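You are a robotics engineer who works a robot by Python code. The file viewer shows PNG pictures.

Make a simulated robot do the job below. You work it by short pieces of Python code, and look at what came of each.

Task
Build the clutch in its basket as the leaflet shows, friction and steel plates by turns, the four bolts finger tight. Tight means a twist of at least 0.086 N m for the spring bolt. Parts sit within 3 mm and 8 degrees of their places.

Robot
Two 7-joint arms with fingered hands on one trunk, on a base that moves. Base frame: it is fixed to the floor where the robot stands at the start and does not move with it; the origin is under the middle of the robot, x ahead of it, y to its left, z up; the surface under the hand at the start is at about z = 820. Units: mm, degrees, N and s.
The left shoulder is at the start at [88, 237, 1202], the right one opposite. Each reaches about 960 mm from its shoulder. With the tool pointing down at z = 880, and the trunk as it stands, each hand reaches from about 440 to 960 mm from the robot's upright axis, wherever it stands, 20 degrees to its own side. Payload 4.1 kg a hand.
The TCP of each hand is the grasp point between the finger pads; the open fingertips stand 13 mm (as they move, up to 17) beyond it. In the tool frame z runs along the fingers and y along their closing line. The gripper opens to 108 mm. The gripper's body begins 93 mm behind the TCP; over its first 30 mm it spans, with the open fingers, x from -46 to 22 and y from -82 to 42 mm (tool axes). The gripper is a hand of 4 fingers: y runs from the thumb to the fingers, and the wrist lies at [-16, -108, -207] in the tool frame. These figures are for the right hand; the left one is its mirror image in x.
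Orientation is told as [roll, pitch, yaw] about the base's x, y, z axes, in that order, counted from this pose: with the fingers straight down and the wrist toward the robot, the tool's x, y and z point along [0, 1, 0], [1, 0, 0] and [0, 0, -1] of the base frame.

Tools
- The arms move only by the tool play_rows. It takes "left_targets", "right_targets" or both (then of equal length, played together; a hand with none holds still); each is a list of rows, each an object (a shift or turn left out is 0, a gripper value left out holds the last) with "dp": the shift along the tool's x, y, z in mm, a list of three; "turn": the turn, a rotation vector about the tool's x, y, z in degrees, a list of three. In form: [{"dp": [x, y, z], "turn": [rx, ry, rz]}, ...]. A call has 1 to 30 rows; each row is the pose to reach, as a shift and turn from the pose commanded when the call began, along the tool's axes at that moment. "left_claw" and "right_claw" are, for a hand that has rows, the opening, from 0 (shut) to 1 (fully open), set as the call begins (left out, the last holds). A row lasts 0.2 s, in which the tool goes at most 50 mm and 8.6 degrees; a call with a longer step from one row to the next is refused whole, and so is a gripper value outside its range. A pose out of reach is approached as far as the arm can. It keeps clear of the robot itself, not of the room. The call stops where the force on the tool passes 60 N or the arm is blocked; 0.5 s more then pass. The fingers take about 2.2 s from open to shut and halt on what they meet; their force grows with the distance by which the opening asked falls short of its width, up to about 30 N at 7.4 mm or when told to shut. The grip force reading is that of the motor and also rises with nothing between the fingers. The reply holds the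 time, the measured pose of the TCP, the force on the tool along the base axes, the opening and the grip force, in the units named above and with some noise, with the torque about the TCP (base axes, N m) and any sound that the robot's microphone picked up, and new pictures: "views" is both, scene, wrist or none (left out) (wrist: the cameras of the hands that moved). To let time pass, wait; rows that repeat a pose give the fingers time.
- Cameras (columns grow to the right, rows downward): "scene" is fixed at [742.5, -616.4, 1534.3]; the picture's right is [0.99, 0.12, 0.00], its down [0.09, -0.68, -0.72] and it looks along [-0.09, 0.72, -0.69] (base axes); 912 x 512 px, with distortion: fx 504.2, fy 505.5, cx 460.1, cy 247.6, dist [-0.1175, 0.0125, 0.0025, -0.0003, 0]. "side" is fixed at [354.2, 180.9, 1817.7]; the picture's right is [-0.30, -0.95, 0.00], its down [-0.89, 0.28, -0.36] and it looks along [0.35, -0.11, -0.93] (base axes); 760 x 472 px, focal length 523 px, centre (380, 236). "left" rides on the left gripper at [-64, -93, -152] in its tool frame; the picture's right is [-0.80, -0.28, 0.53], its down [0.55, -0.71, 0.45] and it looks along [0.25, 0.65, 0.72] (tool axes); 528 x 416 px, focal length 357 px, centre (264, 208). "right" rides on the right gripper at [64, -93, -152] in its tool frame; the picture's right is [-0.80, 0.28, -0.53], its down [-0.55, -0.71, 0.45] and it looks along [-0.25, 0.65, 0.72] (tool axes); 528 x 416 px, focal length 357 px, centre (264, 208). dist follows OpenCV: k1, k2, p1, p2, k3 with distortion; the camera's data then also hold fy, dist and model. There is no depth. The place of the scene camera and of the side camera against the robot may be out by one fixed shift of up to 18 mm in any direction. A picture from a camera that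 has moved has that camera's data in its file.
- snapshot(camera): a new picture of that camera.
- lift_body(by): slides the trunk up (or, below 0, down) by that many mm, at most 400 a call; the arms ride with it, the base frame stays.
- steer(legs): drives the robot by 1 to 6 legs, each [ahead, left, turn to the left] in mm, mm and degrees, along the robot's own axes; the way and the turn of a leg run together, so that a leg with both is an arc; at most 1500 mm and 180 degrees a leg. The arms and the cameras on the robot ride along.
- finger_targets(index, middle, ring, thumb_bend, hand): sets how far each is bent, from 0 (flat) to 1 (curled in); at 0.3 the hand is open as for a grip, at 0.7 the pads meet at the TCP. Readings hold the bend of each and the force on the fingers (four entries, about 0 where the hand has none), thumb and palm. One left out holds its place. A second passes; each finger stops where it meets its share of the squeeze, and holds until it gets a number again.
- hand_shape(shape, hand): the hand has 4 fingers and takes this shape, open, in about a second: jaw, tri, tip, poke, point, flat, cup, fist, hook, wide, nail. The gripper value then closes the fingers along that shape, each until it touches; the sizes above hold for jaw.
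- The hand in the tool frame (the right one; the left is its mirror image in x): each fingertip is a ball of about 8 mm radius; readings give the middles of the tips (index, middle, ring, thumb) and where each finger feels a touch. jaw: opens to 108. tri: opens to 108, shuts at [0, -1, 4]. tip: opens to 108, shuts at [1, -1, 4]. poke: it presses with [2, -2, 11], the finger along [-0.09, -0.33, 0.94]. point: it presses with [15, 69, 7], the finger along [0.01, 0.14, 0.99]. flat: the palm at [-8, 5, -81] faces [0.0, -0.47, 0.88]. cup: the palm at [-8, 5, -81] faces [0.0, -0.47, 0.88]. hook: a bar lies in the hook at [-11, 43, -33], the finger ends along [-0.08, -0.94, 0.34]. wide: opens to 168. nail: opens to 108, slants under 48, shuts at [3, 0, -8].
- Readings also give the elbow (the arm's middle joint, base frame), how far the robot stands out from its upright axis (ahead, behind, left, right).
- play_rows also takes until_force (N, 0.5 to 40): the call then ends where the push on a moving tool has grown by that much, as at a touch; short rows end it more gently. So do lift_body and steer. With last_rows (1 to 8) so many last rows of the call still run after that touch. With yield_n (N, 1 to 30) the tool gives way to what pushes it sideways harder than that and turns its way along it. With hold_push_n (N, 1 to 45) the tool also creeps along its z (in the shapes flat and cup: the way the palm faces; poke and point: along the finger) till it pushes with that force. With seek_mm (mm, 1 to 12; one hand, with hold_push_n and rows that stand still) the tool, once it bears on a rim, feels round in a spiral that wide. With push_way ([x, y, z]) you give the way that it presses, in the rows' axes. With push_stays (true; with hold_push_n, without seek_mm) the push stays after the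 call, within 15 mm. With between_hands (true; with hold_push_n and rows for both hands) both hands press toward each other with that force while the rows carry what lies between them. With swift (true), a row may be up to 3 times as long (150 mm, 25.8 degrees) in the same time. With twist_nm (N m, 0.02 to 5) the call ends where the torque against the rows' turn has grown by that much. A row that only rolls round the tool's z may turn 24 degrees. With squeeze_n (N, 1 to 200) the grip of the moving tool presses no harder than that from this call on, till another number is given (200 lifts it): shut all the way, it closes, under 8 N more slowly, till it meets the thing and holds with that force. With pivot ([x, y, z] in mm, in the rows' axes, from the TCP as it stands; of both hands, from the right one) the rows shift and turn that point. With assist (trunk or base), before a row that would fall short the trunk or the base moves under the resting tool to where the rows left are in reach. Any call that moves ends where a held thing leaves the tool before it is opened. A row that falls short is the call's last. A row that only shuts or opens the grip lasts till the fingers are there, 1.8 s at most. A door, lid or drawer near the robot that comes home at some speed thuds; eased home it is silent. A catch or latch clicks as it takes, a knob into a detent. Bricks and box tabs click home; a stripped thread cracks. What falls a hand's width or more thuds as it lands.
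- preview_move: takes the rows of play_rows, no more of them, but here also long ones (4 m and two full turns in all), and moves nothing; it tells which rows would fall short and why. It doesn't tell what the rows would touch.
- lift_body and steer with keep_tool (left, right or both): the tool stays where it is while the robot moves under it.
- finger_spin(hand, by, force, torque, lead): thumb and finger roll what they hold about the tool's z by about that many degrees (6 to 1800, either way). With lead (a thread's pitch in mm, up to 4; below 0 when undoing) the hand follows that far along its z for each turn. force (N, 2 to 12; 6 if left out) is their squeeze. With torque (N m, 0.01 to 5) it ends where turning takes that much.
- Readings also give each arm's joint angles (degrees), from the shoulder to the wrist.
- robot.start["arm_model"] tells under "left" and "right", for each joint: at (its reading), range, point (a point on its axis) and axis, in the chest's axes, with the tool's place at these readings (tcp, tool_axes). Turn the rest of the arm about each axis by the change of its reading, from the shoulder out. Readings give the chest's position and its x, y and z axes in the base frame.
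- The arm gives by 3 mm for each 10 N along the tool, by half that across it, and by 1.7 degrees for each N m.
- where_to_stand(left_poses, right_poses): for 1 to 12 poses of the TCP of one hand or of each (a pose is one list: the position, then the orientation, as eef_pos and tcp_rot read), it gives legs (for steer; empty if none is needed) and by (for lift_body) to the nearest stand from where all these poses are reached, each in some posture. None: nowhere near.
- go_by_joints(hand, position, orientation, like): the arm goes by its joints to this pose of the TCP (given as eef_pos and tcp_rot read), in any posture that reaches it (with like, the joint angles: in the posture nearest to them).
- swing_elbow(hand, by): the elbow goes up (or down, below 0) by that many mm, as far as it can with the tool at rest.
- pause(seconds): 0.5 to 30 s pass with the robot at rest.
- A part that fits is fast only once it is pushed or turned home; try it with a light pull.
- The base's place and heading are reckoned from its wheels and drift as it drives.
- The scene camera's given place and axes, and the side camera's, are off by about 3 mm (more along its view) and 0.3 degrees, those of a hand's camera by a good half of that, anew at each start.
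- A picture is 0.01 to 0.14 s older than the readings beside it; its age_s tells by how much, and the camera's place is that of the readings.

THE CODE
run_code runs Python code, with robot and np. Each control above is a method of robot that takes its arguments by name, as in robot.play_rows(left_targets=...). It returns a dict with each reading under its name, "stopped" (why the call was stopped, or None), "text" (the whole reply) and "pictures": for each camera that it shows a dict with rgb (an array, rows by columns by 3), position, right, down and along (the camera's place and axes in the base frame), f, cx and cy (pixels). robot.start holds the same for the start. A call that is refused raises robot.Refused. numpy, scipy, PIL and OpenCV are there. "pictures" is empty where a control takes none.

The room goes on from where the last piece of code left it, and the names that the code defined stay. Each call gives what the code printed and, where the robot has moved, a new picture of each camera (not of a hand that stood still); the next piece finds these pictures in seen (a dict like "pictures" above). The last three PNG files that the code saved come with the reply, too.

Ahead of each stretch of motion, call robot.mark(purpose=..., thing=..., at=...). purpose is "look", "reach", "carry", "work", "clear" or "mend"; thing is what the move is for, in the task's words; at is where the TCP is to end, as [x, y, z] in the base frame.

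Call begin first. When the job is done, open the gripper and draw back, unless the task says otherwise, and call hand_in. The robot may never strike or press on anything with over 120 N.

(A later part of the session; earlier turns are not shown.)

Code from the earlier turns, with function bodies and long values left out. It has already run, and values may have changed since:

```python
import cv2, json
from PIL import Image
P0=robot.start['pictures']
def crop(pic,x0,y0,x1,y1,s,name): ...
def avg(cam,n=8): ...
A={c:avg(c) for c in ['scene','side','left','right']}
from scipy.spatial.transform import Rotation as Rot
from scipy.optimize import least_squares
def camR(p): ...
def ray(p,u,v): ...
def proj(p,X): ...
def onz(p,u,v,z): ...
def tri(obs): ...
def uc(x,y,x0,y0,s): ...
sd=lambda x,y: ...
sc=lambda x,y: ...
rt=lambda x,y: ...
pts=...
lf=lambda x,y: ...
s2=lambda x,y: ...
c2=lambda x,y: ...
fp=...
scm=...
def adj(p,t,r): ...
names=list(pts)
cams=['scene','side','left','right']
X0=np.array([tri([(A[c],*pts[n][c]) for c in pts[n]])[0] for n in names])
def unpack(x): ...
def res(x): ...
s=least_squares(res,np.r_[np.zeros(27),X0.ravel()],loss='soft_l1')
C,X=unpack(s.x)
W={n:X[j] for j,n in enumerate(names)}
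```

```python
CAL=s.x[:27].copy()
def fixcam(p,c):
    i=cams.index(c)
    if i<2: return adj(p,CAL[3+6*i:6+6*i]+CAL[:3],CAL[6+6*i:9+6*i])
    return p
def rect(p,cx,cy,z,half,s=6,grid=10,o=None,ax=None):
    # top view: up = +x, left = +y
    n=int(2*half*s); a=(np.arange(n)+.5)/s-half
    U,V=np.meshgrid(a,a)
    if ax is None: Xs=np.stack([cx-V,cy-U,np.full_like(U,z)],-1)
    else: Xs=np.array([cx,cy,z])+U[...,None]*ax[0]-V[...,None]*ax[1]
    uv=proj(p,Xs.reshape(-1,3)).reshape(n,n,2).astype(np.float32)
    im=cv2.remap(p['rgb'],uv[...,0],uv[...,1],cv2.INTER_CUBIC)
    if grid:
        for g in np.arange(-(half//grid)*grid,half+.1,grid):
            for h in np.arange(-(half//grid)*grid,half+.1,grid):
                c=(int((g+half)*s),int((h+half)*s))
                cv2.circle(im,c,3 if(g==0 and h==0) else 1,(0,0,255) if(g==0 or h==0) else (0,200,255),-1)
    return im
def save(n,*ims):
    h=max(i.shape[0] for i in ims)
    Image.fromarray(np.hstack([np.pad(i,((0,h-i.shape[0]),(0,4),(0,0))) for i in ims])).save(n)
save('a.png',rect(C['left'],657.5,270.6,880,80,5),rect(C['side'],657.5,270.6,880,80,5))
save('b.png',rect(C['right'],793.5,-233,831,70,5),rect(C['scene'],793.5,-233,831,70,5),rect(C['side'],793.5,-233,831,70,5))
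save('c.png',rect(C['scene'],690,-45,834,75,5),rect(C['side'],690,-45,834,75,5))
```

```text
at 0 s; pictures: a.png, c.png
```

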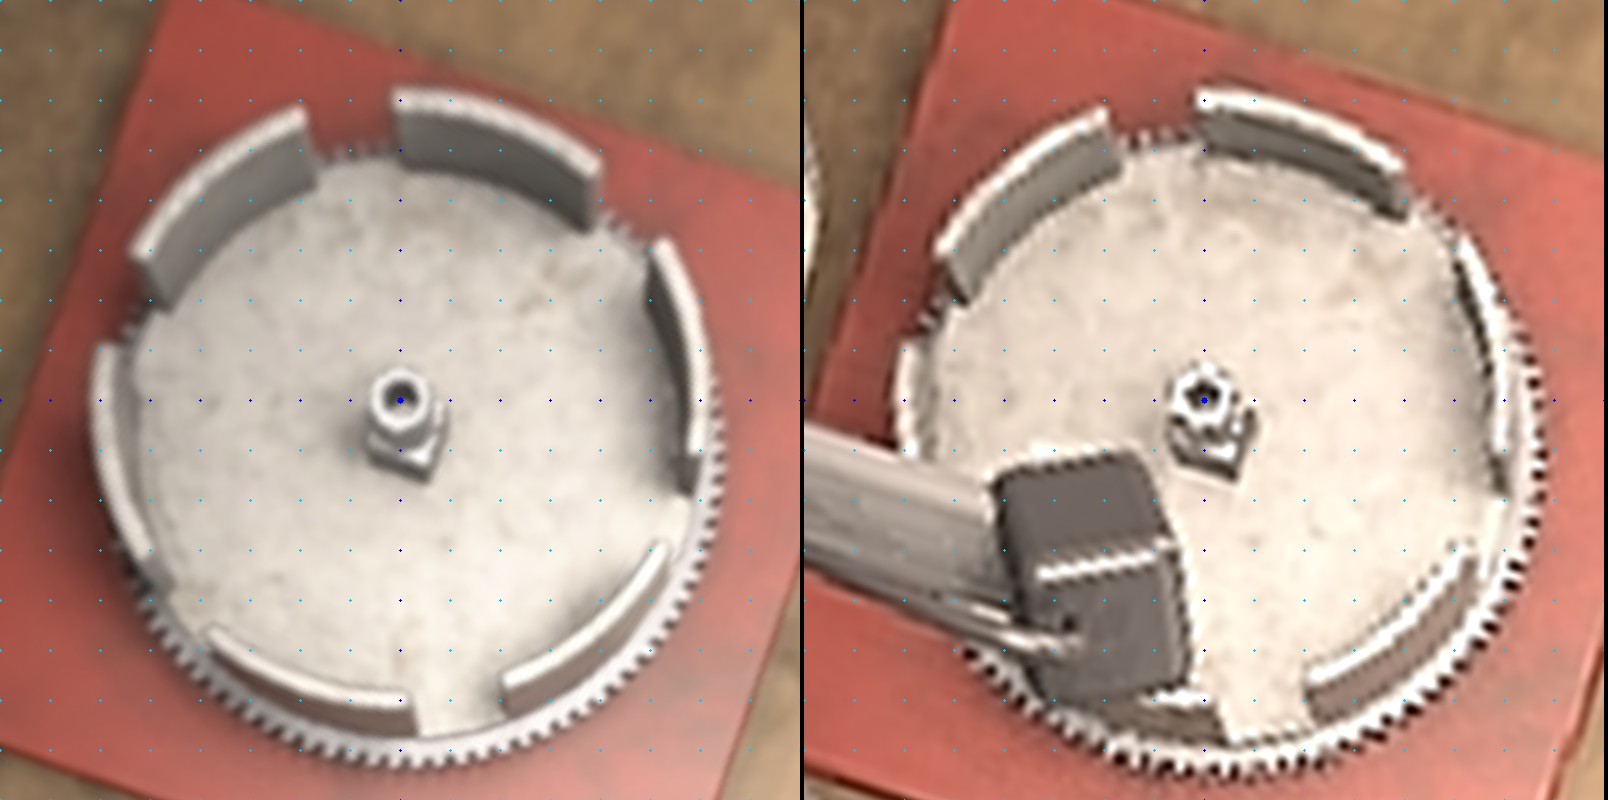

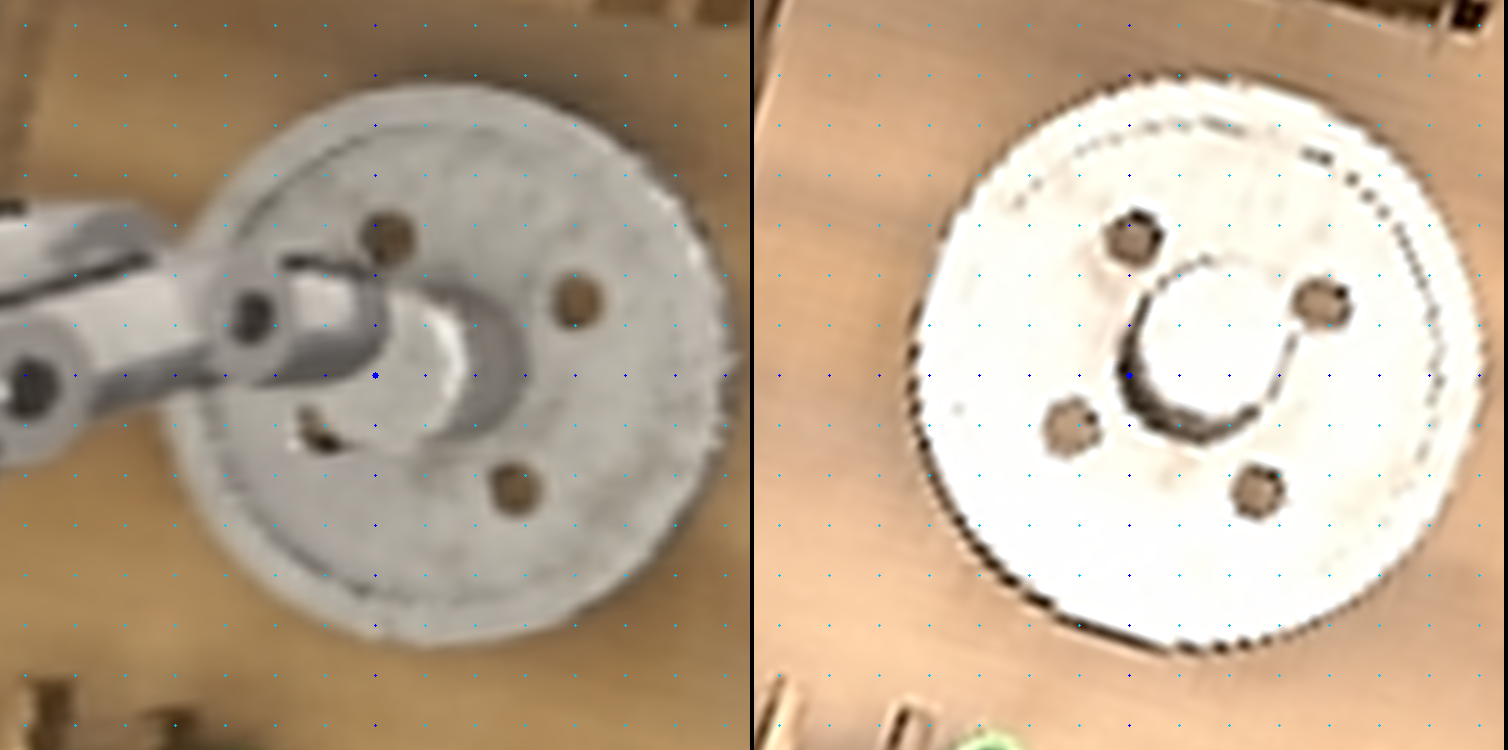

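```python
save('a.png',rect(C['right'],793.5,-233,831,65,4),rect(C['scene'],793.5,-233,831,65,4),rect(C['side'],793.5,-233,831,65,4))
save('b.png',rect(C['right'],793.5,-233,858,55,4.5),rect(C['scene'],793.5,-233,858,55,4.5),rect(C['side'],793.5,-233,858,55,4.5))
crop(A['scene'],495,255,630,380,9,'c.png')
```

```text
at 0 s; pictures: a.png, b.png, c.png
```

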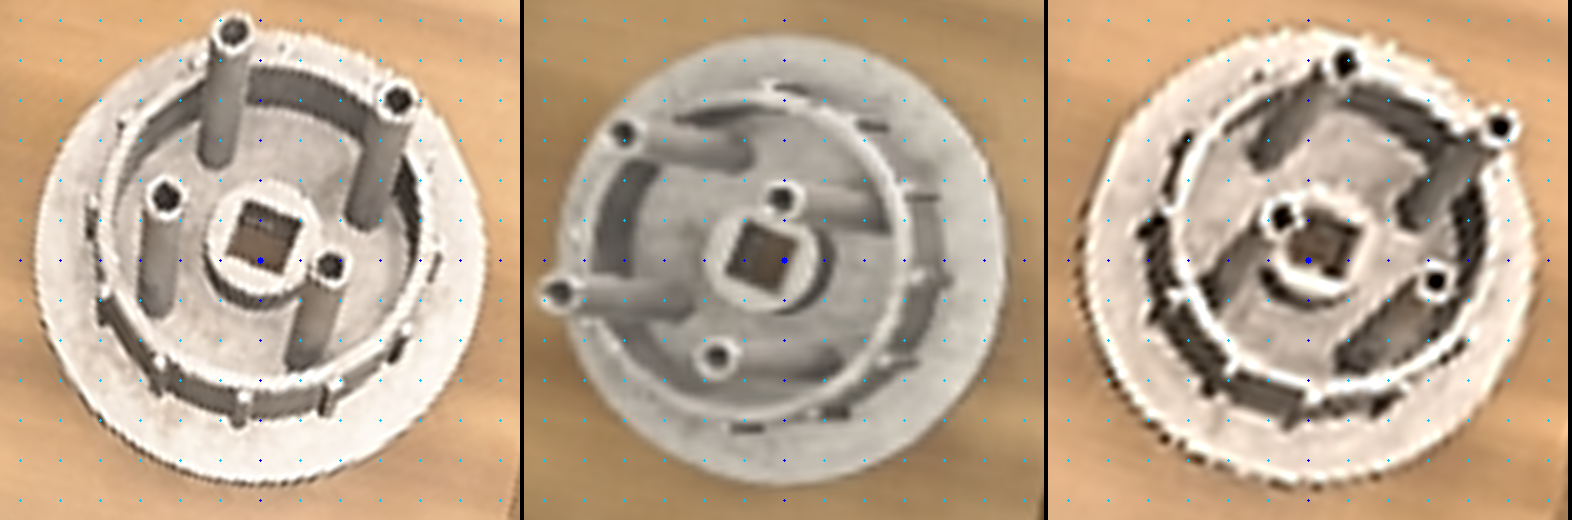

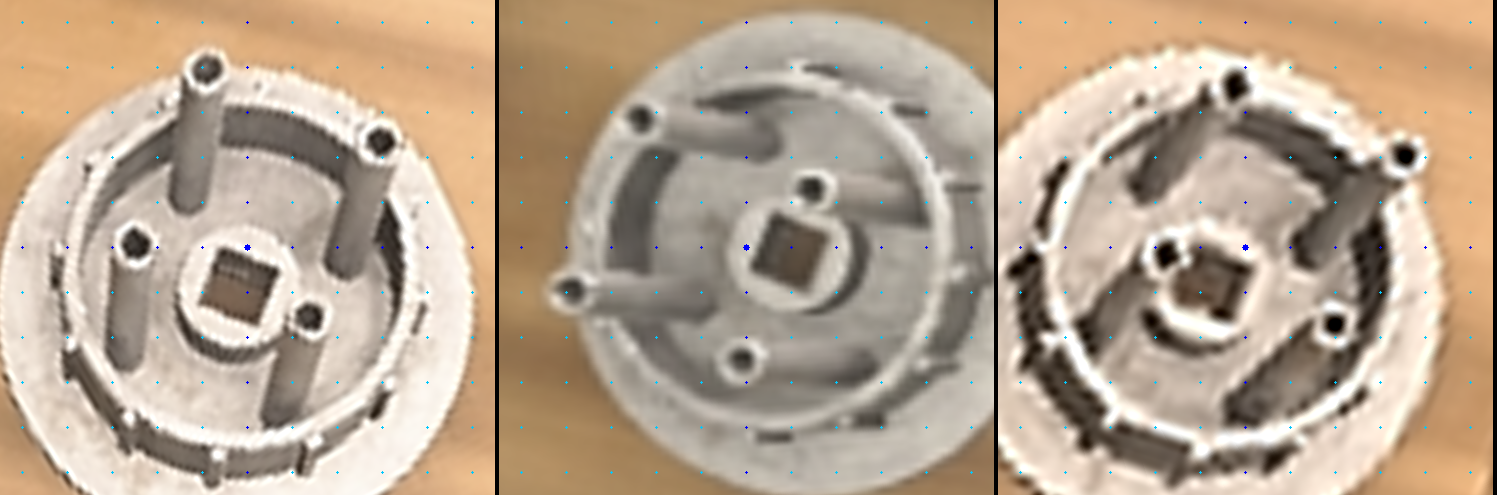

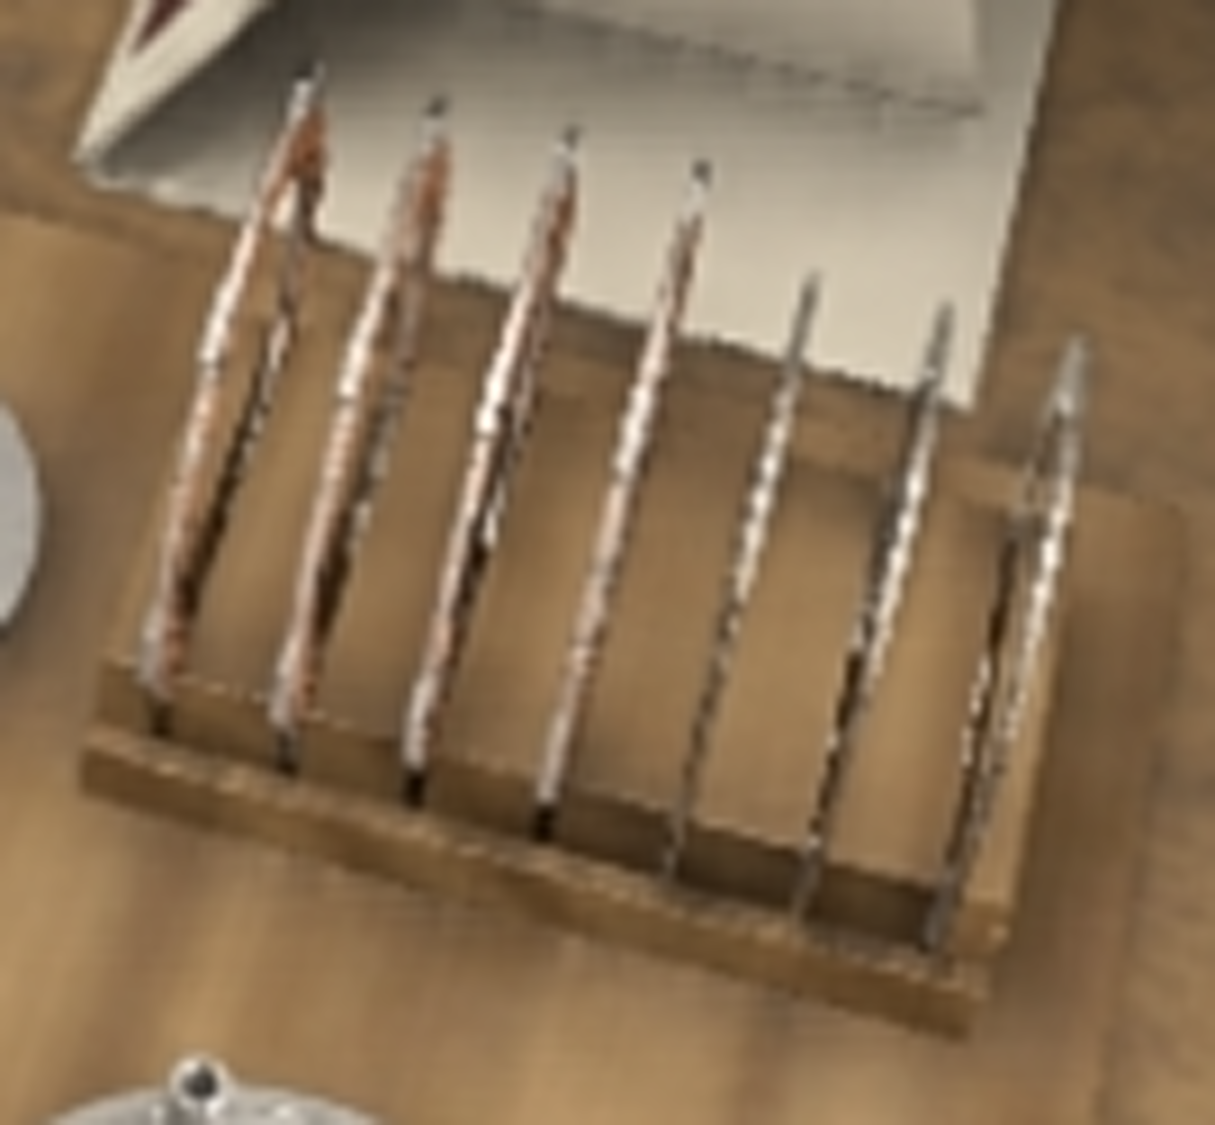

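```python
c3=lambda x,y:uc(x,y,495,255,9); s3=lambda x,y:uc(x,y,392,95,9)
# right tabs (upper right, mid right) of the four friction plates
tabs={'F1ur':(rt(298,393),c3(213,338),s3(532,658)),'F2ur':(rt(372,350),c3(350,372),s3(515,555)),'F3ur':(rt(438,310),c3(492,405),s3(497,460)),'F4ur':(rt(503,273),c3(632,440),s3(485,355)),
'F1r':(rt(352,572),c3(155,645),s3(633,760)),'F2r':(rt(418,525),c3(290,685),s3(622,657)),'F3r':(rt(480,483),c3(418,728),s3(604,566)),'F4r':(rt(537,441),c3(553,768),s3(588,473)),
'F1ul':(rt(108,220),c3(305,92),s3(248,680)),'F2ul':(rt(193,186),c3(435,118),s3(232,580)),'F3ul':(rt(270,152),c3(568,145),s3(218,483)),'F4ul':(rt(345,121),c3(700,180),s3(205,390))}
for k,(a,b,c) in tabs.items():
    X,e=tri([(C['right'],*a),(C['scene'],*b),(C['side'],*c)]); W[k]=X; print(k,X.round(1),np.round(e,1))
```

```text
F1ur [776.3 -96.6 939.4] [1.6 1.6 0.1]
F2ur [ 800.  -101.7  939.5] [1.3 1.6 0.4]
F3ur [ 823.6 -106.1  938.9] [1.1 1.  0.2]
F4ur [ 847.3 -112.   940.2] [1.1 1.2 0.8]
F1r [ 770.5 -125.   887.9] [0.5 0.2 0.3]
F2r [ 794.3 -131.   888.6] [1.  0.6 0.6]
F3r [ 817.6 -136.3  887.5] [1.  1.3 0.3]
F4r [ 841.3 -141.5  887.4] [1.6 1.8 0.2]
F1ul [789.5 -37.6 940.4] [0.9 0.5 0.6]
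F2ul [812.8 -42.4 940.6] [0.4 0.2 0.5]
F3ul [836.1 -47.3 941. ] [0.5 0.8 0.8]
F4ul [859.6 -52.7 940.7] [1.3 0.7 1.6]
at 0 s; pictures: none, as the robot has not moved
```

```python
ra=np.radians(-12.4); RN=np.array([np.cos(ra),np.sin(ra),0]); RL=np.array([-np.sin(ra),np.cos(ra),0]); UP=np.array([0,0,1.])
F1c=np.array([783,-66.5,887.]); 
ims=[]
def face(p,c,half=72,s=5): return rect(p,*c,half,s,ax=(-RL,UP))
save('a.png',face(C['right'],F1c),face(C['side'],F1c))
save('b.png',face(C['right'],F1c+RN*24*4),face(C['side'],F1c+RN*24*4))
save('c.png',face(C['right'],F1c+RN*24*6),face(C['side'],F1c+RN*24*6))
```

```text
at 0 s; pictures: a.png, b.png, c.png
```

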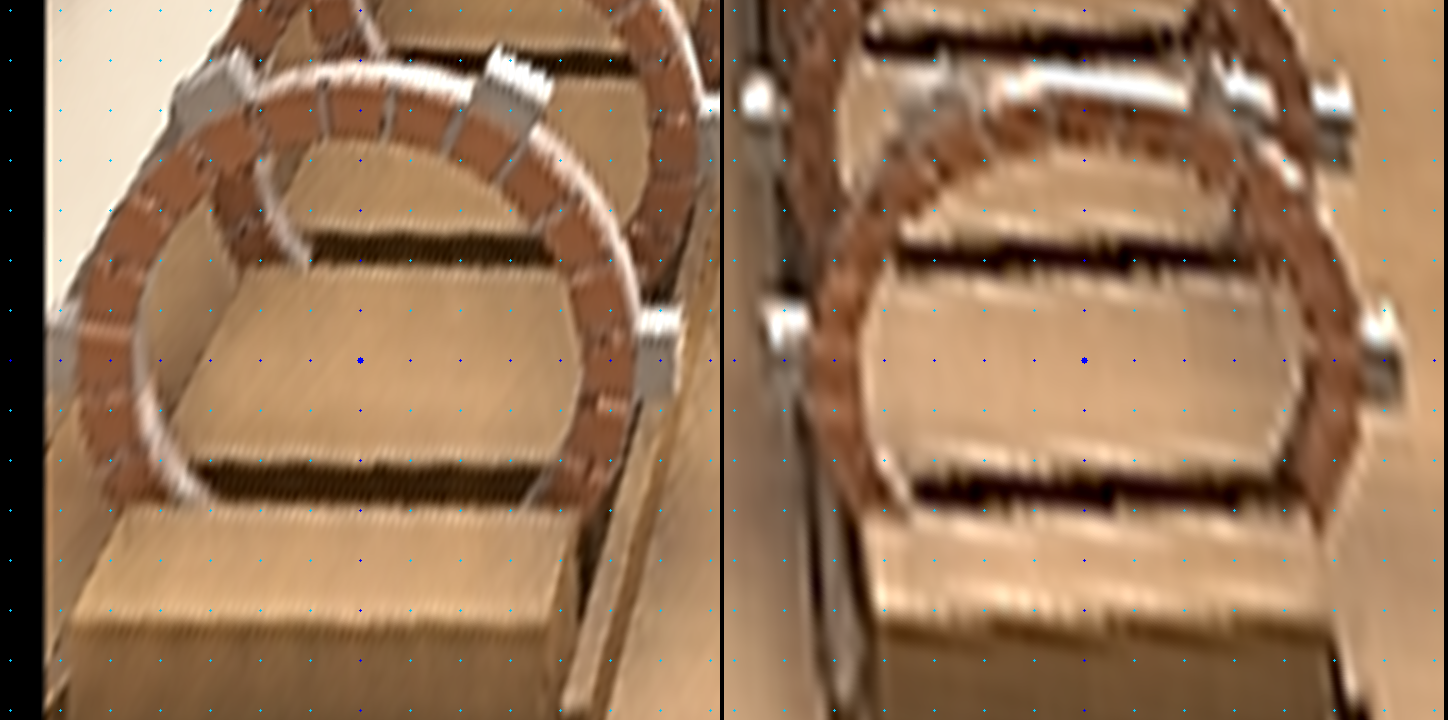

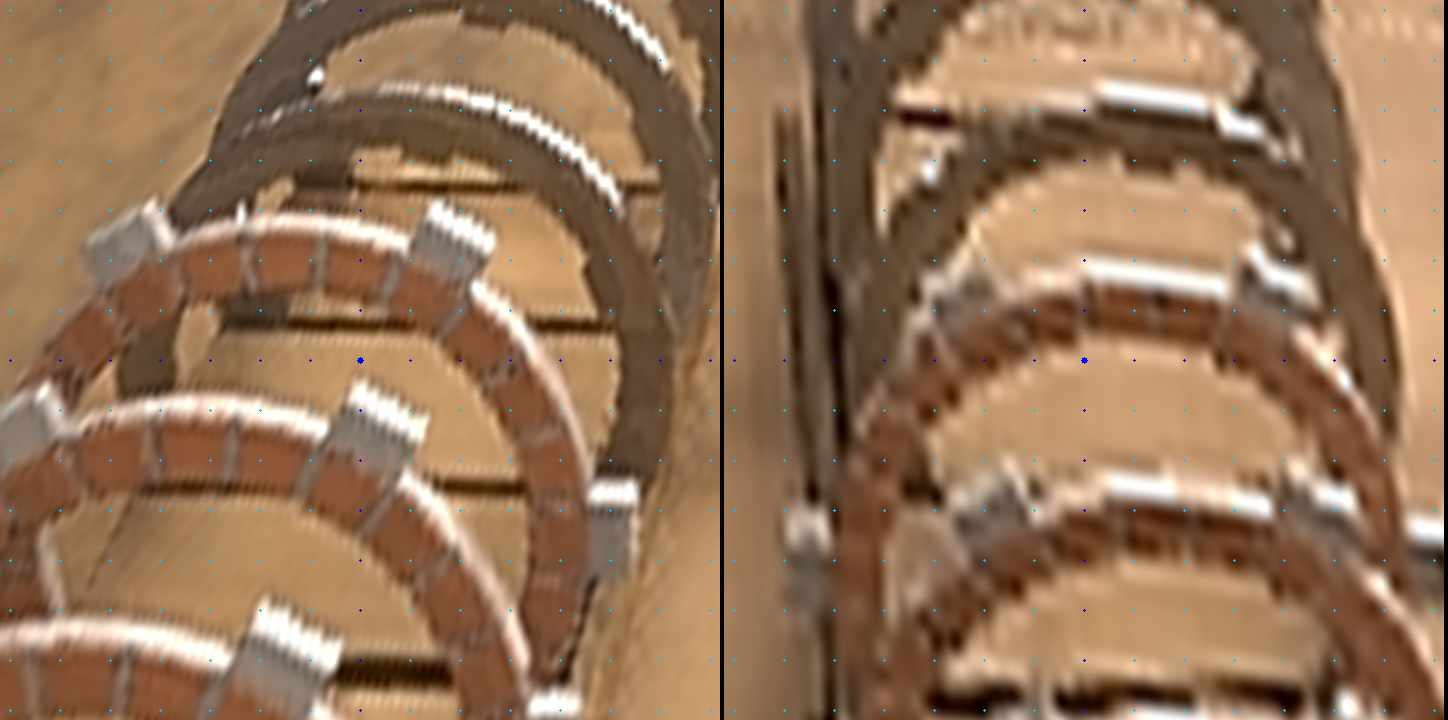

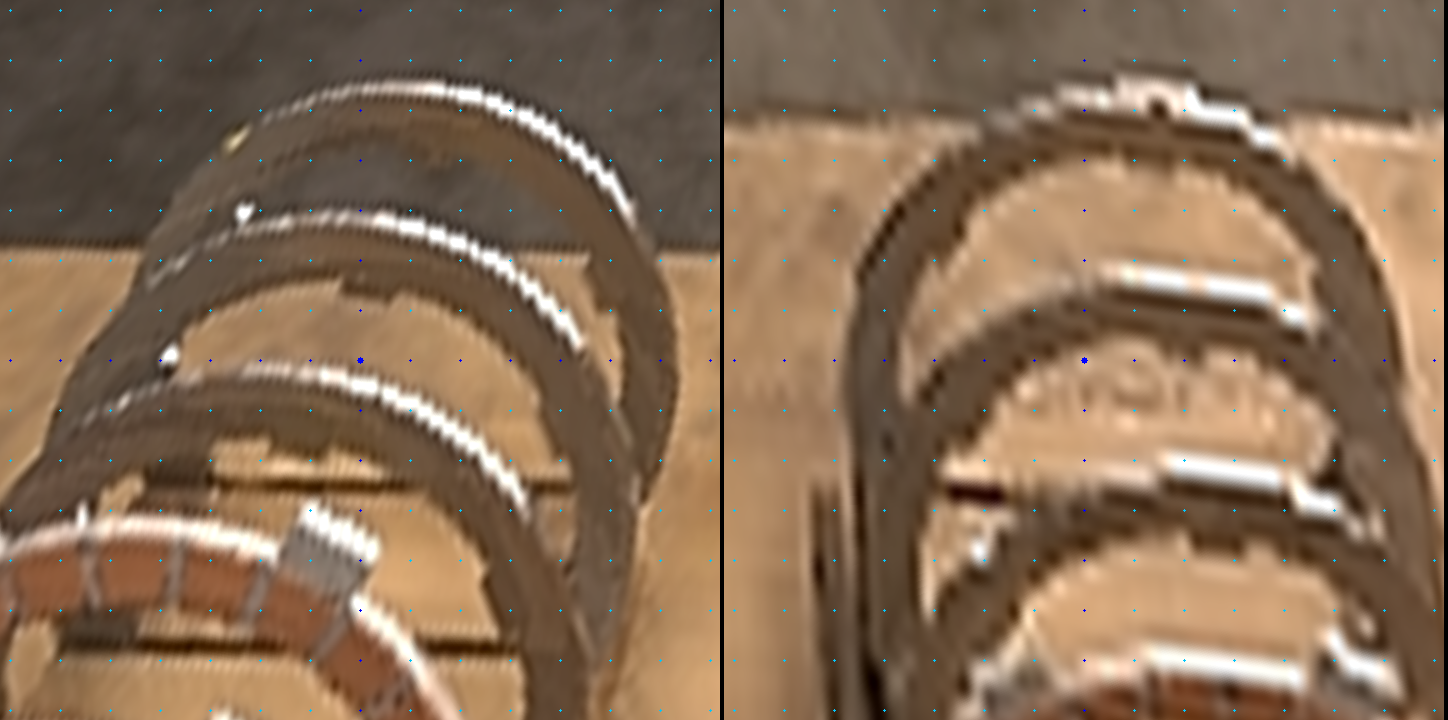

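```python
lk={'BR':dict(side=(381.0,225.5),scene=(503.5,272.5),left=(527,160)),'TR':dict(side=(374.5,84.0),scene=(612,176)),'TL':dict(side=(122.5,100),scene=(634,70)),'BL':dict(left=(254.5,263.5),scene=(0,0))}
for k in ['BR','TR','TL']:
    X,e=tri([(C[c],*lk[k][c]) for c in ['side','scene']]); W['leaf'+k]=X; print(k,X.round(),np.round(e,1))
print('BL',onz(C['left'],254.5,263.5,824).round())
# basket floor height
for n,l,s_ in [('fl1',lf(520,212),s2(572,203)),('fl2',lf(186,490),s2(174,401)),('fl3',lf(254,318),s2(294,240))]:
    for z in [840,844,848,852]:
        X=onz(C['left'],*l,z); print(n,z,np.hypot(X[0]-657.5,X[1]-270.6).round(1),end=' | ')
    print()
AM=robot.start['arm_model']
R0=np.array([[0,1,0],[1,0,0],[0,0,-1.]]).T
def rpy2R(r): return Rot.from_euler('xyz',r,degrees=True).as_matrix()@R0
def R2rpy(R): return Rot.from_matrix(R@R0.T).as_euler('xyz',degrees=True)
def fk(h,q,st,full=False):
    m=AM[h]; R=np.eye(3); t=np.zeros(3); P=[]
    for i in range(7):
        p=np.array(m['point'][i]); a=np.array(m['axis'][i]); a=a/np.linalg.norm(a)
        P.append(R@p+t)
        Ri=Rot.from_rotvec(a*np.radians(q[i]-m['at'][i])).as_matrix()
        t=t+R@(p-Ri@p); R=R@Ri
    Rc=np.array(st['chest axes']).T; pc=np.array(st['chest position'])
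    pos=Rc@(R@np.array(m['tcp'])+t)+pc; Rt=Rc@R@np.array(m['tool_axes']).T
    if full: return pos,Rt,np.array(P)@Rc.T+pc
    return pos,Rt
ST=robot.start
for h in ['left','right']:
    p,R=fk(h,ST[h+'_joint angles'],ST); print(p.round(1),R2rpy(R).round(1),ST[h+'_eef_pos'])
def ik(h,p,R,q0,st,w=0.02):
    lo,hi=np.array(AM[h]['range']).T
    def f(q):
        pp,RR=fk(h,q,st); return np.r_[pp-p,np.degrees(Rot.from_matrix(RR@R.T).as_rotvec())*3,w*(q-q0)]
    s=least_squares(f,np.clip(q0,lo+2,hi-2),bounds=(lo+1,hi-1)); return s.x,np.linalg.norm(s.fun[:6])
def Rzy(z,y):
    z=np.array(z,float);z/=np.linalg.norm(z);y=np.array(y,float);y-=z*(y@z);y/=np.linalg.norm(y);return np.stack([np.cross(y,z),y,z],1)
def hd(a,el=0): a=np.radians(a);e=np.radians(el);return np.array([np.cos(a)*np.cos(e),np.sin(a)*np.cos(e),np.sin(e)])
BC=np.array([657.5,270.6,0])
from scipy.spatial.transform import Slerp
def follow(h,way,q,st,n=8):
    for (p0,Ra),(p1,Rb) in zip(way[:-1],way[1:]):
        sl=Slerp([0,1],Rot.from_matrix([Ra,Rb])); em=0
        for t in np.linspace(0,1,n+1)[1:]:
            q,e=ik(h,p0+(p1-p0)*t,sl(t).as_matrix(),q,st); em=max(em,e)
        print(h,np.round(p1),q.round(),round(em,1),'elbow',fk(h,q,st,True)[2][3].round())
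    return q
for h in ['right','left']:
  for head in ([70,10] if h=='right' else [10,-50]):
    way=[(np.array(ST[h+'_eef_pos']),rpy2R(ST[h+'_tcp_rot'])),(np.array([783,-66,940.]),rpy2R([0,0,-12.4])),(np.array([783,-66,1010.]),rpy2R([0,0,-12.4])),
     (BC-hd(head)*52+[0,0,950],Rzy(hd(head,-10),[0,0,-1])),(BC-hd(head)*52+[0,0,870],Rzy(hd(head,-10),[0,0,-1]))]
    print('head',head); follow(h,way,np.array(ST[h+'_joint angles']),ST)
```

```text
BR [750.  50. 824.] [0.8 0.8]
TR [ 898.   16. 1086.] [3. 3.]
TL [ 992.  425. 1083.] [0.5 0.5]
BL [845. 460. 824.]
fl1 840 64.0 | fl1 844 62.6 | fl1 848 61.2 | fl1 852 59.8 | 
fl2 840 63.1 | fl2 844 61.7 | fl2 848 60.2 | fl2 852 58.8 | 
fl3 840 64.1 | fl3 844 62.3 | fl3 848 60.4 | fl3 852 58.6 | 
[ 597.1  304.8 1151.5] [-0.  -0.2  0. ] [601.5, 306.1, 1149.3]
[ 651.7 -249.6 1125.3] [ 0.1 -0.2  0.1] [655.3, -250.9, 1122.5]
head 70
right [783. -66. 940.] [  73.   29.  -53.   66. -139.   80. -122.] 0.0 elbow [ 460. -315. 1136.]
right [ 783.  -66. 1010.] [  78.   31.  -51.   67. -136.   85. -124.] 0.0 elbow [ 466. -316. 1173.]
right [640. 222. 950.] [  49.    2.  -26.   78. -135.   76.  -24.] 0.0 elbow [ 380. -191.  956.]
right [640. 222. 870.] [  43.    1.  -29.   72. -136.   68.  -30.] 0.0 elbow [ 353. -193.  927.]
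head 10
right [783. -66. 940.] [  73.   29.  -53.   66. -139.   80. -122.] 0.0 elbow [ 460. -315. 1136.]
right [ 783.  -66. 1010.] [  78.   31.  -51.   67. -136.   85. -124.] 0.0 elbow [ 466. -316. 1173.]
right [606. 262. 950.] [  70.   -7.  -56.   76. -163.   92.   68.] 0.0 elbow [ 414.  -89. 1059.]
right [606. 262. 870.] [  67.   -8.  -65.   69. -163.   83.   74.] 0.0 elbow [ 405.  -89. 1040.]
head 10
left [783. -66. 940.] [ 71.  15. -59.  70.  39. -73.  54.] 0.0 elbow [ 458.  227. 1094.]
left [ 783.  -66. 1010.] [ 76.  17. -56.  72.  43. -78.  53.] 0.0 elbow [ 468.  227. 1132.]
left [606. 262. 950.] [  76.   67. -106.  136.   21.  -76.  -64.] 0.0 elbow [ 350.  519. 1221.]
left [606. 262. 870.] [  68.   62. -108.  128.   11.  -73.  -60.] 0.0 elbow [ 358.  508. 1166.]
head -50
left [783. -66. 940.] [ 71.  15. -59.  70.  39. -73.  54.] 0.0 elbow [ 458.  227. 1094.]
left [ 783.  -66. 1010.] [ 76.  17. -56.  72.  43. -78.  53.] 0.0 elbow [ 468.  227. 1132.]
left [624. 310. 950.] [  18.   27.   13.  119.   60. -102.  154.] 0.0 elbow [223. 408. 882.]
left [624. 310. 870.] [ 13.  23.  11. 113.  55. -94. 145.] 0.0 elbow [189. 391. 861.]
at 0 s; pictures: none, as the robot has not moved
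```

```python
LAST={'r':robot.start}
def upd(r):
    LAST['r']=r; return r
def pose(h):
    r=LAST['r']; return np.array(r[h+'_eef_pos'],float),rpy2R(r[h+'_tcp_rot'])
def dense(way,blend=40):
    # polyline with rounded corners; returns dense positions and rotations
    P=np.array([w[0] for w in way],float); Rs=Rot.from_matrix([w[1] for w in way]); n=len(way)
    sl=Slerp(np.arange(n),Rs); L=np.linalg.norm(np.diff(P,axis=0),axis=1)
    f=lambda t:np.array([np.interp(t,np.arange(n),P[:,k]) for k in range(3)]).T
    bl=blend if hasattr(blend,'__len__') else [blend]*(n-2)
    out=[];ts=[];t0=0
    for i in range(1,n):
        if i<n-1:
            a=min(0.5 if i>1 else 0.8,bl[i-1]/max(L[i-1],1e-6)); b=min(0.5 if i<n-2 else 0.8,bl[i-1]/max(L[i],1e-6))
        else: a=0
        t=np.linspace(t0,i-a,40); out.append(f(t)); ts.append(t)
        if i<n-1:
            u=np.linspace(0,1,30)[:,None]
            out.append((1-u)**2*f(i-a)+2*u*(1-u)*P[i]+u**2*f(i+b)); ts.append(((1-u)**2*(i-a)+2*u*(1-u)*i+u**2*(i+b))[:,0]); t0=i+b
    return np.vstack(out),np.clip(np.concatenate(ts),0,n-1),sl
def sample(way,v=42,w=7.5,blend=40,N=None,ease=2.0):
    P,T,sl=dense(way,blend); Rs=sl(T)
    ds=np.maximum(np.linalg.norm(np.diff(P,axis=0),axis=1)/v,np.degrees((Rs[1:]*Rs[:-1].inv()).magnitude())/w)+1e-9
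    S=np.r_[0,np.cumsum(ds)]; 
    if N is None:
        N=1
        while True:
            k=np.arange(N); sp=np.minimum(1,np.minimum((k+1)/(ease+.5),(N-k)/(ease+1)))
            if sp.sum()>=S[-1]: break
            N+=1
    k=np.arange(N); sp=np.minimum(1,np.minimum((k+1)/(ease+.5),(N-k)/(ease+1)))
    s=np.cumsum(sp)/sp.sum()*S[-1]
    Pq=np.array([np.interp(s,S,P[:,k]) for k in range(3)]).T; Rq=sl(np.clip(np.interp(s,S,T),0,len(way)-1)).as_matrix()
    return list(zip(Pq,Rq))
def torows(p0,Ra,ps):
    return [{'dp':(Ra.T@(p-p0)).round(3).tolist(),'turn':np.degrees(Rot.from_matrix(Ra.T@R).as_rotvec()).round(3).tolist()} for p,R in ps]
def plan(h,way,**k):
    p0,Ra=pose(h); way=[(p0,Ra)]+[(np.array(p,float),(Ra if R is None else R)) for p,R in way]
    return torows(p0,Ra,sample(way,**k))
def show(r,h='right'):
    print('t',r['t'],'stop',r['stopped'],'|',h,r[h+'_eef_pos'],r[h+'_tcp_rot'],'F',r[h+'_contact_force'],'M',r[h+'_moment'],'w',r[h+'_grip_width'],'gf',r[h+'_finger_force'],r[h+'_finger forces'])
    ex=[l for l in r['text'].split('\n') if not any(l.startswith(a) for a in ['t:','left_','right_','trunk','robot x','stands','chest','at '])]
    if ex: print('   ',ex)
def go(h,way,claw=None,v=42,w=7.5,blend=40,N=None,ease=2.0,hold=0,quiet=False,**kw):
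    rows=plan(h,way,v=v,w=w,blend=blend,N=N,ease=ease); rows+= [rows[-1]]*hold
    a={h+'_targets':rows}; a.update(kw)
    if claw is not None: a[h+'_claw']=float(claw)
    r=upd(robot.play_rows(**a))
    if not quiet: show(r,h)
    return r
CT={'right':(np.array([64,-93,-152.]),None),'left':(np.array([-64,-93,-152.]),None)}
for h in CT:
    p,R=pose(h); pc=P0[h]; CT[h]=(R.T@(pc['position']-p),camR(pc)@R); print(h,CT[h][0].round(2),CT[h][1].round(3))
def camat(h,p,R):
    M=CT[h][1]@R.T; return dict(position=p+R@CT[h][0],right=M[0],down=M[1],along=M[2],f=356.7,cx=264.,cy=208.)
for yaw in [-55,-65,-75]:
    RLo=rpy2R([0,0,yaw]); c=camat('left',np.zeros(3),RLo); o,d=ray(c,405,225)
    pL=np.array([657.5,270.6,880])-d*320-o
    print(yaw,pL.round(),'cam',(pL+o).round(),'dir',d.round(2),ik('left',pL,RLo,np.array(ST['left_joint angles']),ST))
save('a.png',rect(C['right'],607.8,-188.3,831,30,8,5),rect(C['scene'],607.8,-188.3,831,30,8,5),rect(C['side'],607.8,-188.3,831,30,8,5))
```

```text
right [  64.31  -91.58 -151.53] [[-0.797  0.285 -0.533]
 [-0.552 -0.703  0.448]
 [-0.247  0.651  0.718]]
left [ -64.44  -92.28 -150.94] [[-0.798 -0.283  0.532]
 [ 0.55  -0.704  0.449]
 [ 0.247  0.651  0.718]]
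-55 [ 687.  362. 1011.] cam [ 582.  401. 1162.] dir [ 0.24 -0.41 -0.88] (array([ 45.86555455,  56.05848207, -16.82917762,  91.29885806,
        85.04515515, -85.02800751, -24.53675539]), np.float64(0.019584014639290416))
-65 [ 703.  356. 1011.] cam [ 605.  412. 1162.] dir [ 0.16 -0.44 -0.88] (array([ 50.55930795,  52.10235357, -16.72862441,  82.61590405,
        87.5246998 , -90.61472512, -36.84884303]), np.float64(0.023541224006610295))
-75 [ 717.  346. 1011.] cam [ 631.  419. 1162.] dir [ 0.08 -0.46 -0.88] (array([ 55.67180128,  48.25750979, -17.30113523,  73.38652483,
        88.87921737, -96.23566415, -48.64123466]), np.float64(0.029346381977574956))
at 0 s; pictures: a.png
```

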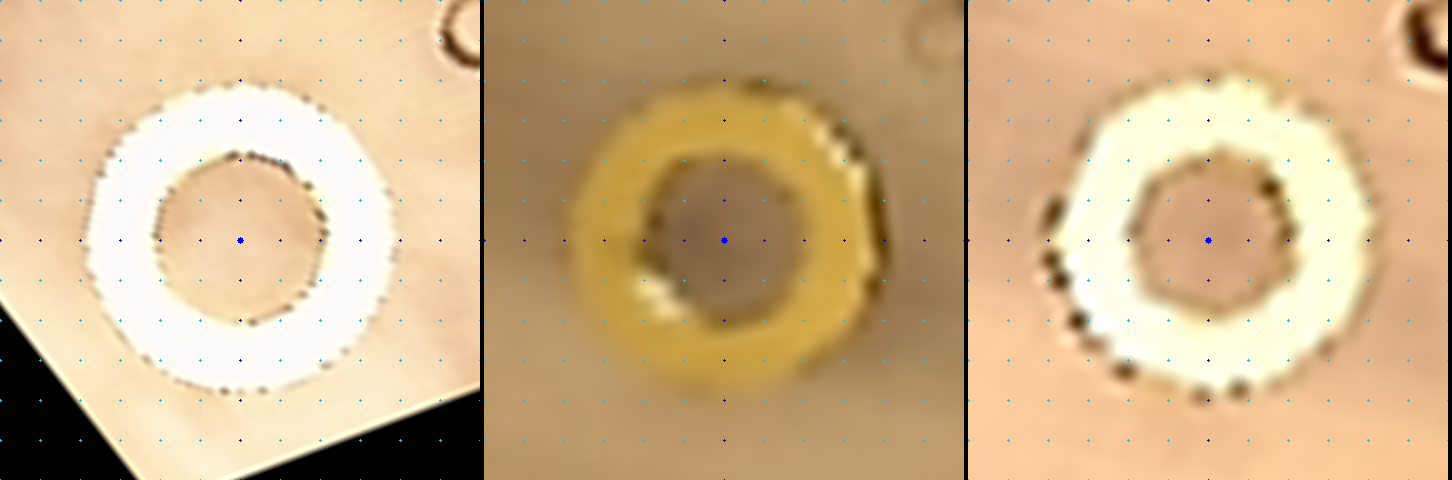

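```python
def watch(head,el,rng,px=(405,215),yaw0=None,tgt=np.array([657.5,270.6,880])):
    Ra=rpy2R([0,0,yaw0]); c=camat('left',np.zeros(3),Ra); o,d=ray(c,*px); dd=hd(head,-el)
    ax=np.cross(d,dd); Rr=Rot.from_rotvec(ax/np.linalg.norm(ax)*np.arccos(d@dd)).as_matrix()
    Rw=Rr@Ra; return tgt-dd*rng-Rr@o,Rw
for head,el,rng,y0 in [(-70,48,310,-60),(-80,48,310,-70),(-70,48,310,-45),(-60,48,310,-45)]:
    pL,RLo=watch(head,el,rng,yaw0=y0); q,e=ik('left',pL,RLo,np.array(ST['left_joint angles']),ST)
    print(pL.round(),R2rpy(RLo).round(),'cam',camat('left',pL,RLo)['position'].round(),q.round(),round(e,1),'elbow',fk('left',q,ST,True)[2][[3,5]].round(), 'openfing',(pL+RLo@[0,70,12]).round(),'thumb',(pL+RLo@[0,-70,12]).round())
```

```text
[695. 385. 979.] [ -3. -12. -61.] cam [ 587.  466. 1110.] [ 41.  50.  -5.  80.  91. -87. -42.] 0.0 elbow [[ 322.  500. 1048.]
 [ 647.  529. 1157.]] openfing [728. 323. 982.] thumb [662. 442. 952.]
[714. 377. 979.] [ -3. -12. -71.] cam [ 621.  475. 1110.] [ 50.  47.  -7.  66.  92. -95. -55.] 0.0 elbow [[ 364.  470. 1072.]
 [ 692.  527. 1157.]] openfing [736. 310. 982.] thumb [692. 439. 952.]
[688. 395. 968.] [-12. -10. -50.] cam [ 587.  466. 1110.] [ 40.  51.  -5.  79.  91. -86. -32.] 0.0 elbow [[ 314.  505. 1046.]
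 [ 641.  541. 1146.]] openfing [732. 339. 969.] thumb [643. 445. 944.]
[672. 393. 975.] [ -6. -12. -47.] cam [ 554.  450. 1110.] [ 33.  54.  -4.  92.  88. -79. -26.] 0.0 elbow [[ 277.  526. 1034.]
 [ 600.  527. 1153.]] openfing [719. 340. 978.] thumb [626. 440. 949.]
at 0 s; pictures: none, as the robot has not moved
```

```python
def go2(wl,wr,lclaw=None,rclaw=None,N=None,v=42,blend=40,**kw):
    nl=len(plan('left',wl,v=v,blend=blend)); nr=len(plan('right',wr,v=v,blend=blend)); n=N or max(nl,nr)
    a=dict(left_targets=plan('left',wl,v=v,N=n,blend=blend),right_targets=plan('right',wr,v=v,N=n,blend=blend)); a.update(kw)
    if lclaw is not None: a['left_claw']=lclaw
    if rclaw is not None: a['right_claw']=rclaw
    r=upd(robot.play_rows(**a)); show(r,'left'); show(r,'right'); return r
pL,RLo=watch(-65,45,335,yaw0=-45); print(pL,R2rpy(RLo))
WASH=np.array([607.8,-188.3,830.])
wr=[(WASH+[0,0,55],rpy2R([0,0,0]))]; wl=[(pL,RLo)]
print(robot.preview_move(left_targets=plan('left',wl,N=10),right_targets=plan('right',wr,N=10))['text'])
robot.mark(purpose='reach',thing='thrust washer',at=[607.8,-188.3,838])
r=upd(robot.hand_shape(shape='nail',hand='right')); print(r['right_fingertips'],r['right_bend'])
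r=go2(wl,wr,lclaw=0.1,rclaw=0.44)
print(r['text'])
```

```text
[670.60399042 414.37481243 984.20063671] [ -9.67397525 -13.94458904 -48.65858679]
every row is in reach
left fingertips at the last pose, as now bent (base frame): [[702.0, 362.0, 996.0], [717.0, 373.0, 994.0], [731.0, 386.0, 994.0], [636.0, 462.0, 966.0]]
right fingertips at the last pose, as now bent (base frame): [[668.0, -179.0, 881.0], [669.0, -198.0, 881.0], [669.0, -216.0, 885.0], [546.0, -195.0, 883.0]]
[[0.8, 60.8, 3.1], [-9.6, -4.1, -46.2], [-26.7, -7.6, -55.0], [-7.0, -60.8, 1.7]] [0.31, 0.9, 0.93, 0.31]
t 4.0 stop None | left [670.1, 412.4, 984.0] [-9.9, -14.1, -48.6] F [-0.4, -0.1, -1.4] M [0.03, -0.06, -0.02] w 9.8 gf 0.1 [0.0, 0.0, 0.0, 0.0, 0.0, 0.0]
    ["left joints allow a turn about the tool's z of: [70.0, -230.0]", "right joints allow a turn about the tool's z of: [310.0, -40.0]"]
t 4.0 stop None | right [605.8, -189.7, 884.7] [0.1, 0.1, -0.1] F [1.0, -0.4, 0.0] M [-0.01, -0.03, 0.01] w 47.8 gf 0.1 [0.1, 0.0, 0.0, 0.0, 0.0, 0.0]
    ["left joints allow a turn about the tool's z of: [70.0, -230.0]", "right joints allow a turn about the tool's z of: [310.0, -40.0]"]
t: 4.0
left_eef_pos: [670.1, 412.4, 984.0]
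left_tcp_rot: [-9.9, -14.1, -48.6]
left_contact_force: [-0.4, -0.1, -1.4]
left_moment: [0.03, -0.06, -0.02]
left_grip_width: 9.8
left_finger_force: 0.1
left_shape: jaw
left_bend: [0.66, 0.66, 0.66, 0.66]
left_finger forces: [0.0, 0.0, 0.0, 0.0, 0.0, 0.0]
left_fingertips: [[-8.7, 12.3, 4.4], [10.0, 12.6, 5.1], [27.0, 14.7, -0.3], [0.2, -14.0, 2.3]]
left_joint angles: [35.0, 60.8, -9.4, 86.0, 101.0, -74.9, -31.5]
left_elbow: [267.2, 549.8, 1075.0]
right_eef_pos: [605.8, -189.7, 884.7]
right_tcp_rot: [0.1, 0.1, -0.1]
right_contact_force: [1.0, -0.4, 0.0]
right_moment: [-0.01, -0.03, 0.01]
right_grip_width: 47.8
right_finger_force: 0.1
right_shape: nail
right_bend: [0.58, 0.93, 0.95, 0.28]
right_finger forces: [0.1, 0.0, 0.0, 0.0, 0.0, 0.0]
right_fingertips: [[0.4, 31.5, -7.1], [-10.1, -3.8, -51.1], [-26.3, -6.3, -59.5], [-2.2, -31.7, -9.2]]
right_joint angles: [51.4, 56.4, -50.1, 110.8, -136.7, 77.2, -119.3]
right_elbow: [345.5, -503.0, 1101.3]
left joints allow a turn about the tool's z of: [70.0, -230.0]
right joints allow a turn about the tool's z of: [310.0, -40.0]
trunk travel left (down, up): [-700.0, 240.0]
robot x, y, heading: [-2.1, -1.6, -0.2]
stands out: [733.0, 289.0, 628.0, 580.0]
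chest position: [4.6, 1.7, 1195.5]
chest axes: [[1.0, 0.0, -0.004], [0.0, 1.0, -0.0007], [0.004, 0.0007, 1.0]]
at 4 s; pictures: scene, right, left, side
```

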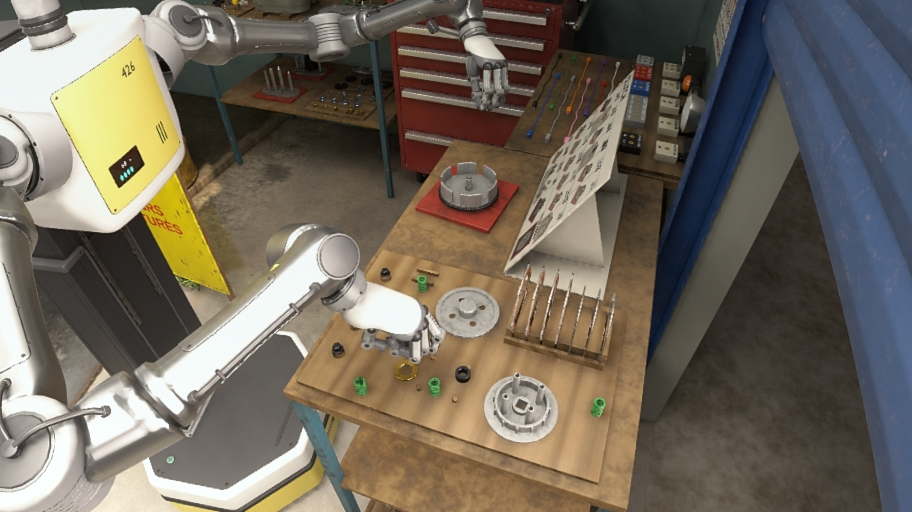

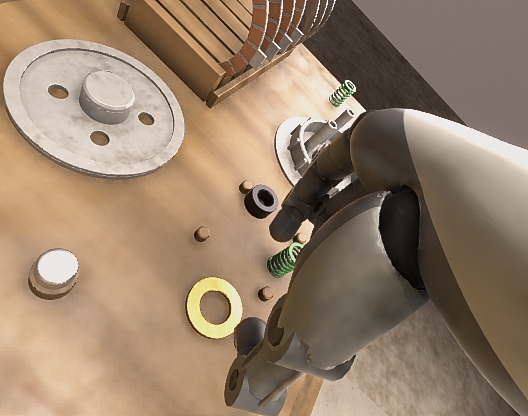

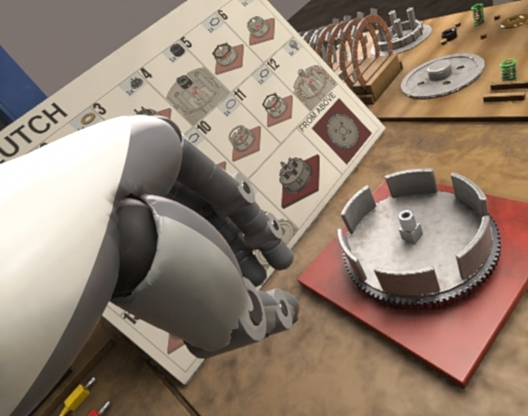

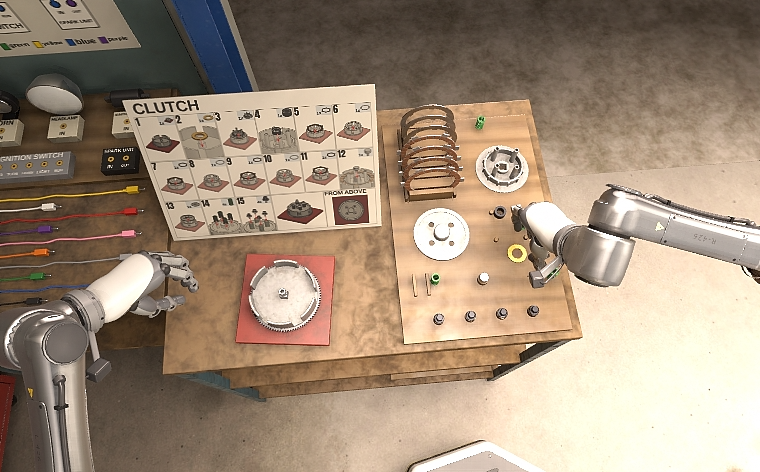

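```python
def fresh(cs=('scene','side','left','right'),n=4):
    return {c:fixcam(avg(c,n),c) for c in cs}
B=fresh()
d=np.abs(B['scene']['rgb'].astype(int)-A['scene']['rgb'].astype(int)).sum(2).clip(0,255).astype(np.uint8)
crop(B['scene'],290,240,640,490,4,'a.png')
crop(B['right'],0,20,400,416,3,'b.png')
crop(B['left'],290,150,528,390,5,'c.png')
for n in ['washer','nut','push','sprA','peg2','peg3']: print(n,proj(B['right'],W[n]).round(1))
print(proj(B['left'],W['shaft']))
```

```text
washer [[215.3 304.2]]
nut [[264.8 196.1]]
push [[ 59.7 262.3]]
sprA [[350.6  84. ]]
peg2 [[266.4 290.8]]
peg3 [[203.2 231. ]]
[[405.21256675 217.17713004]]
at 4 s; pictures: a.png, b.png, c.png
```

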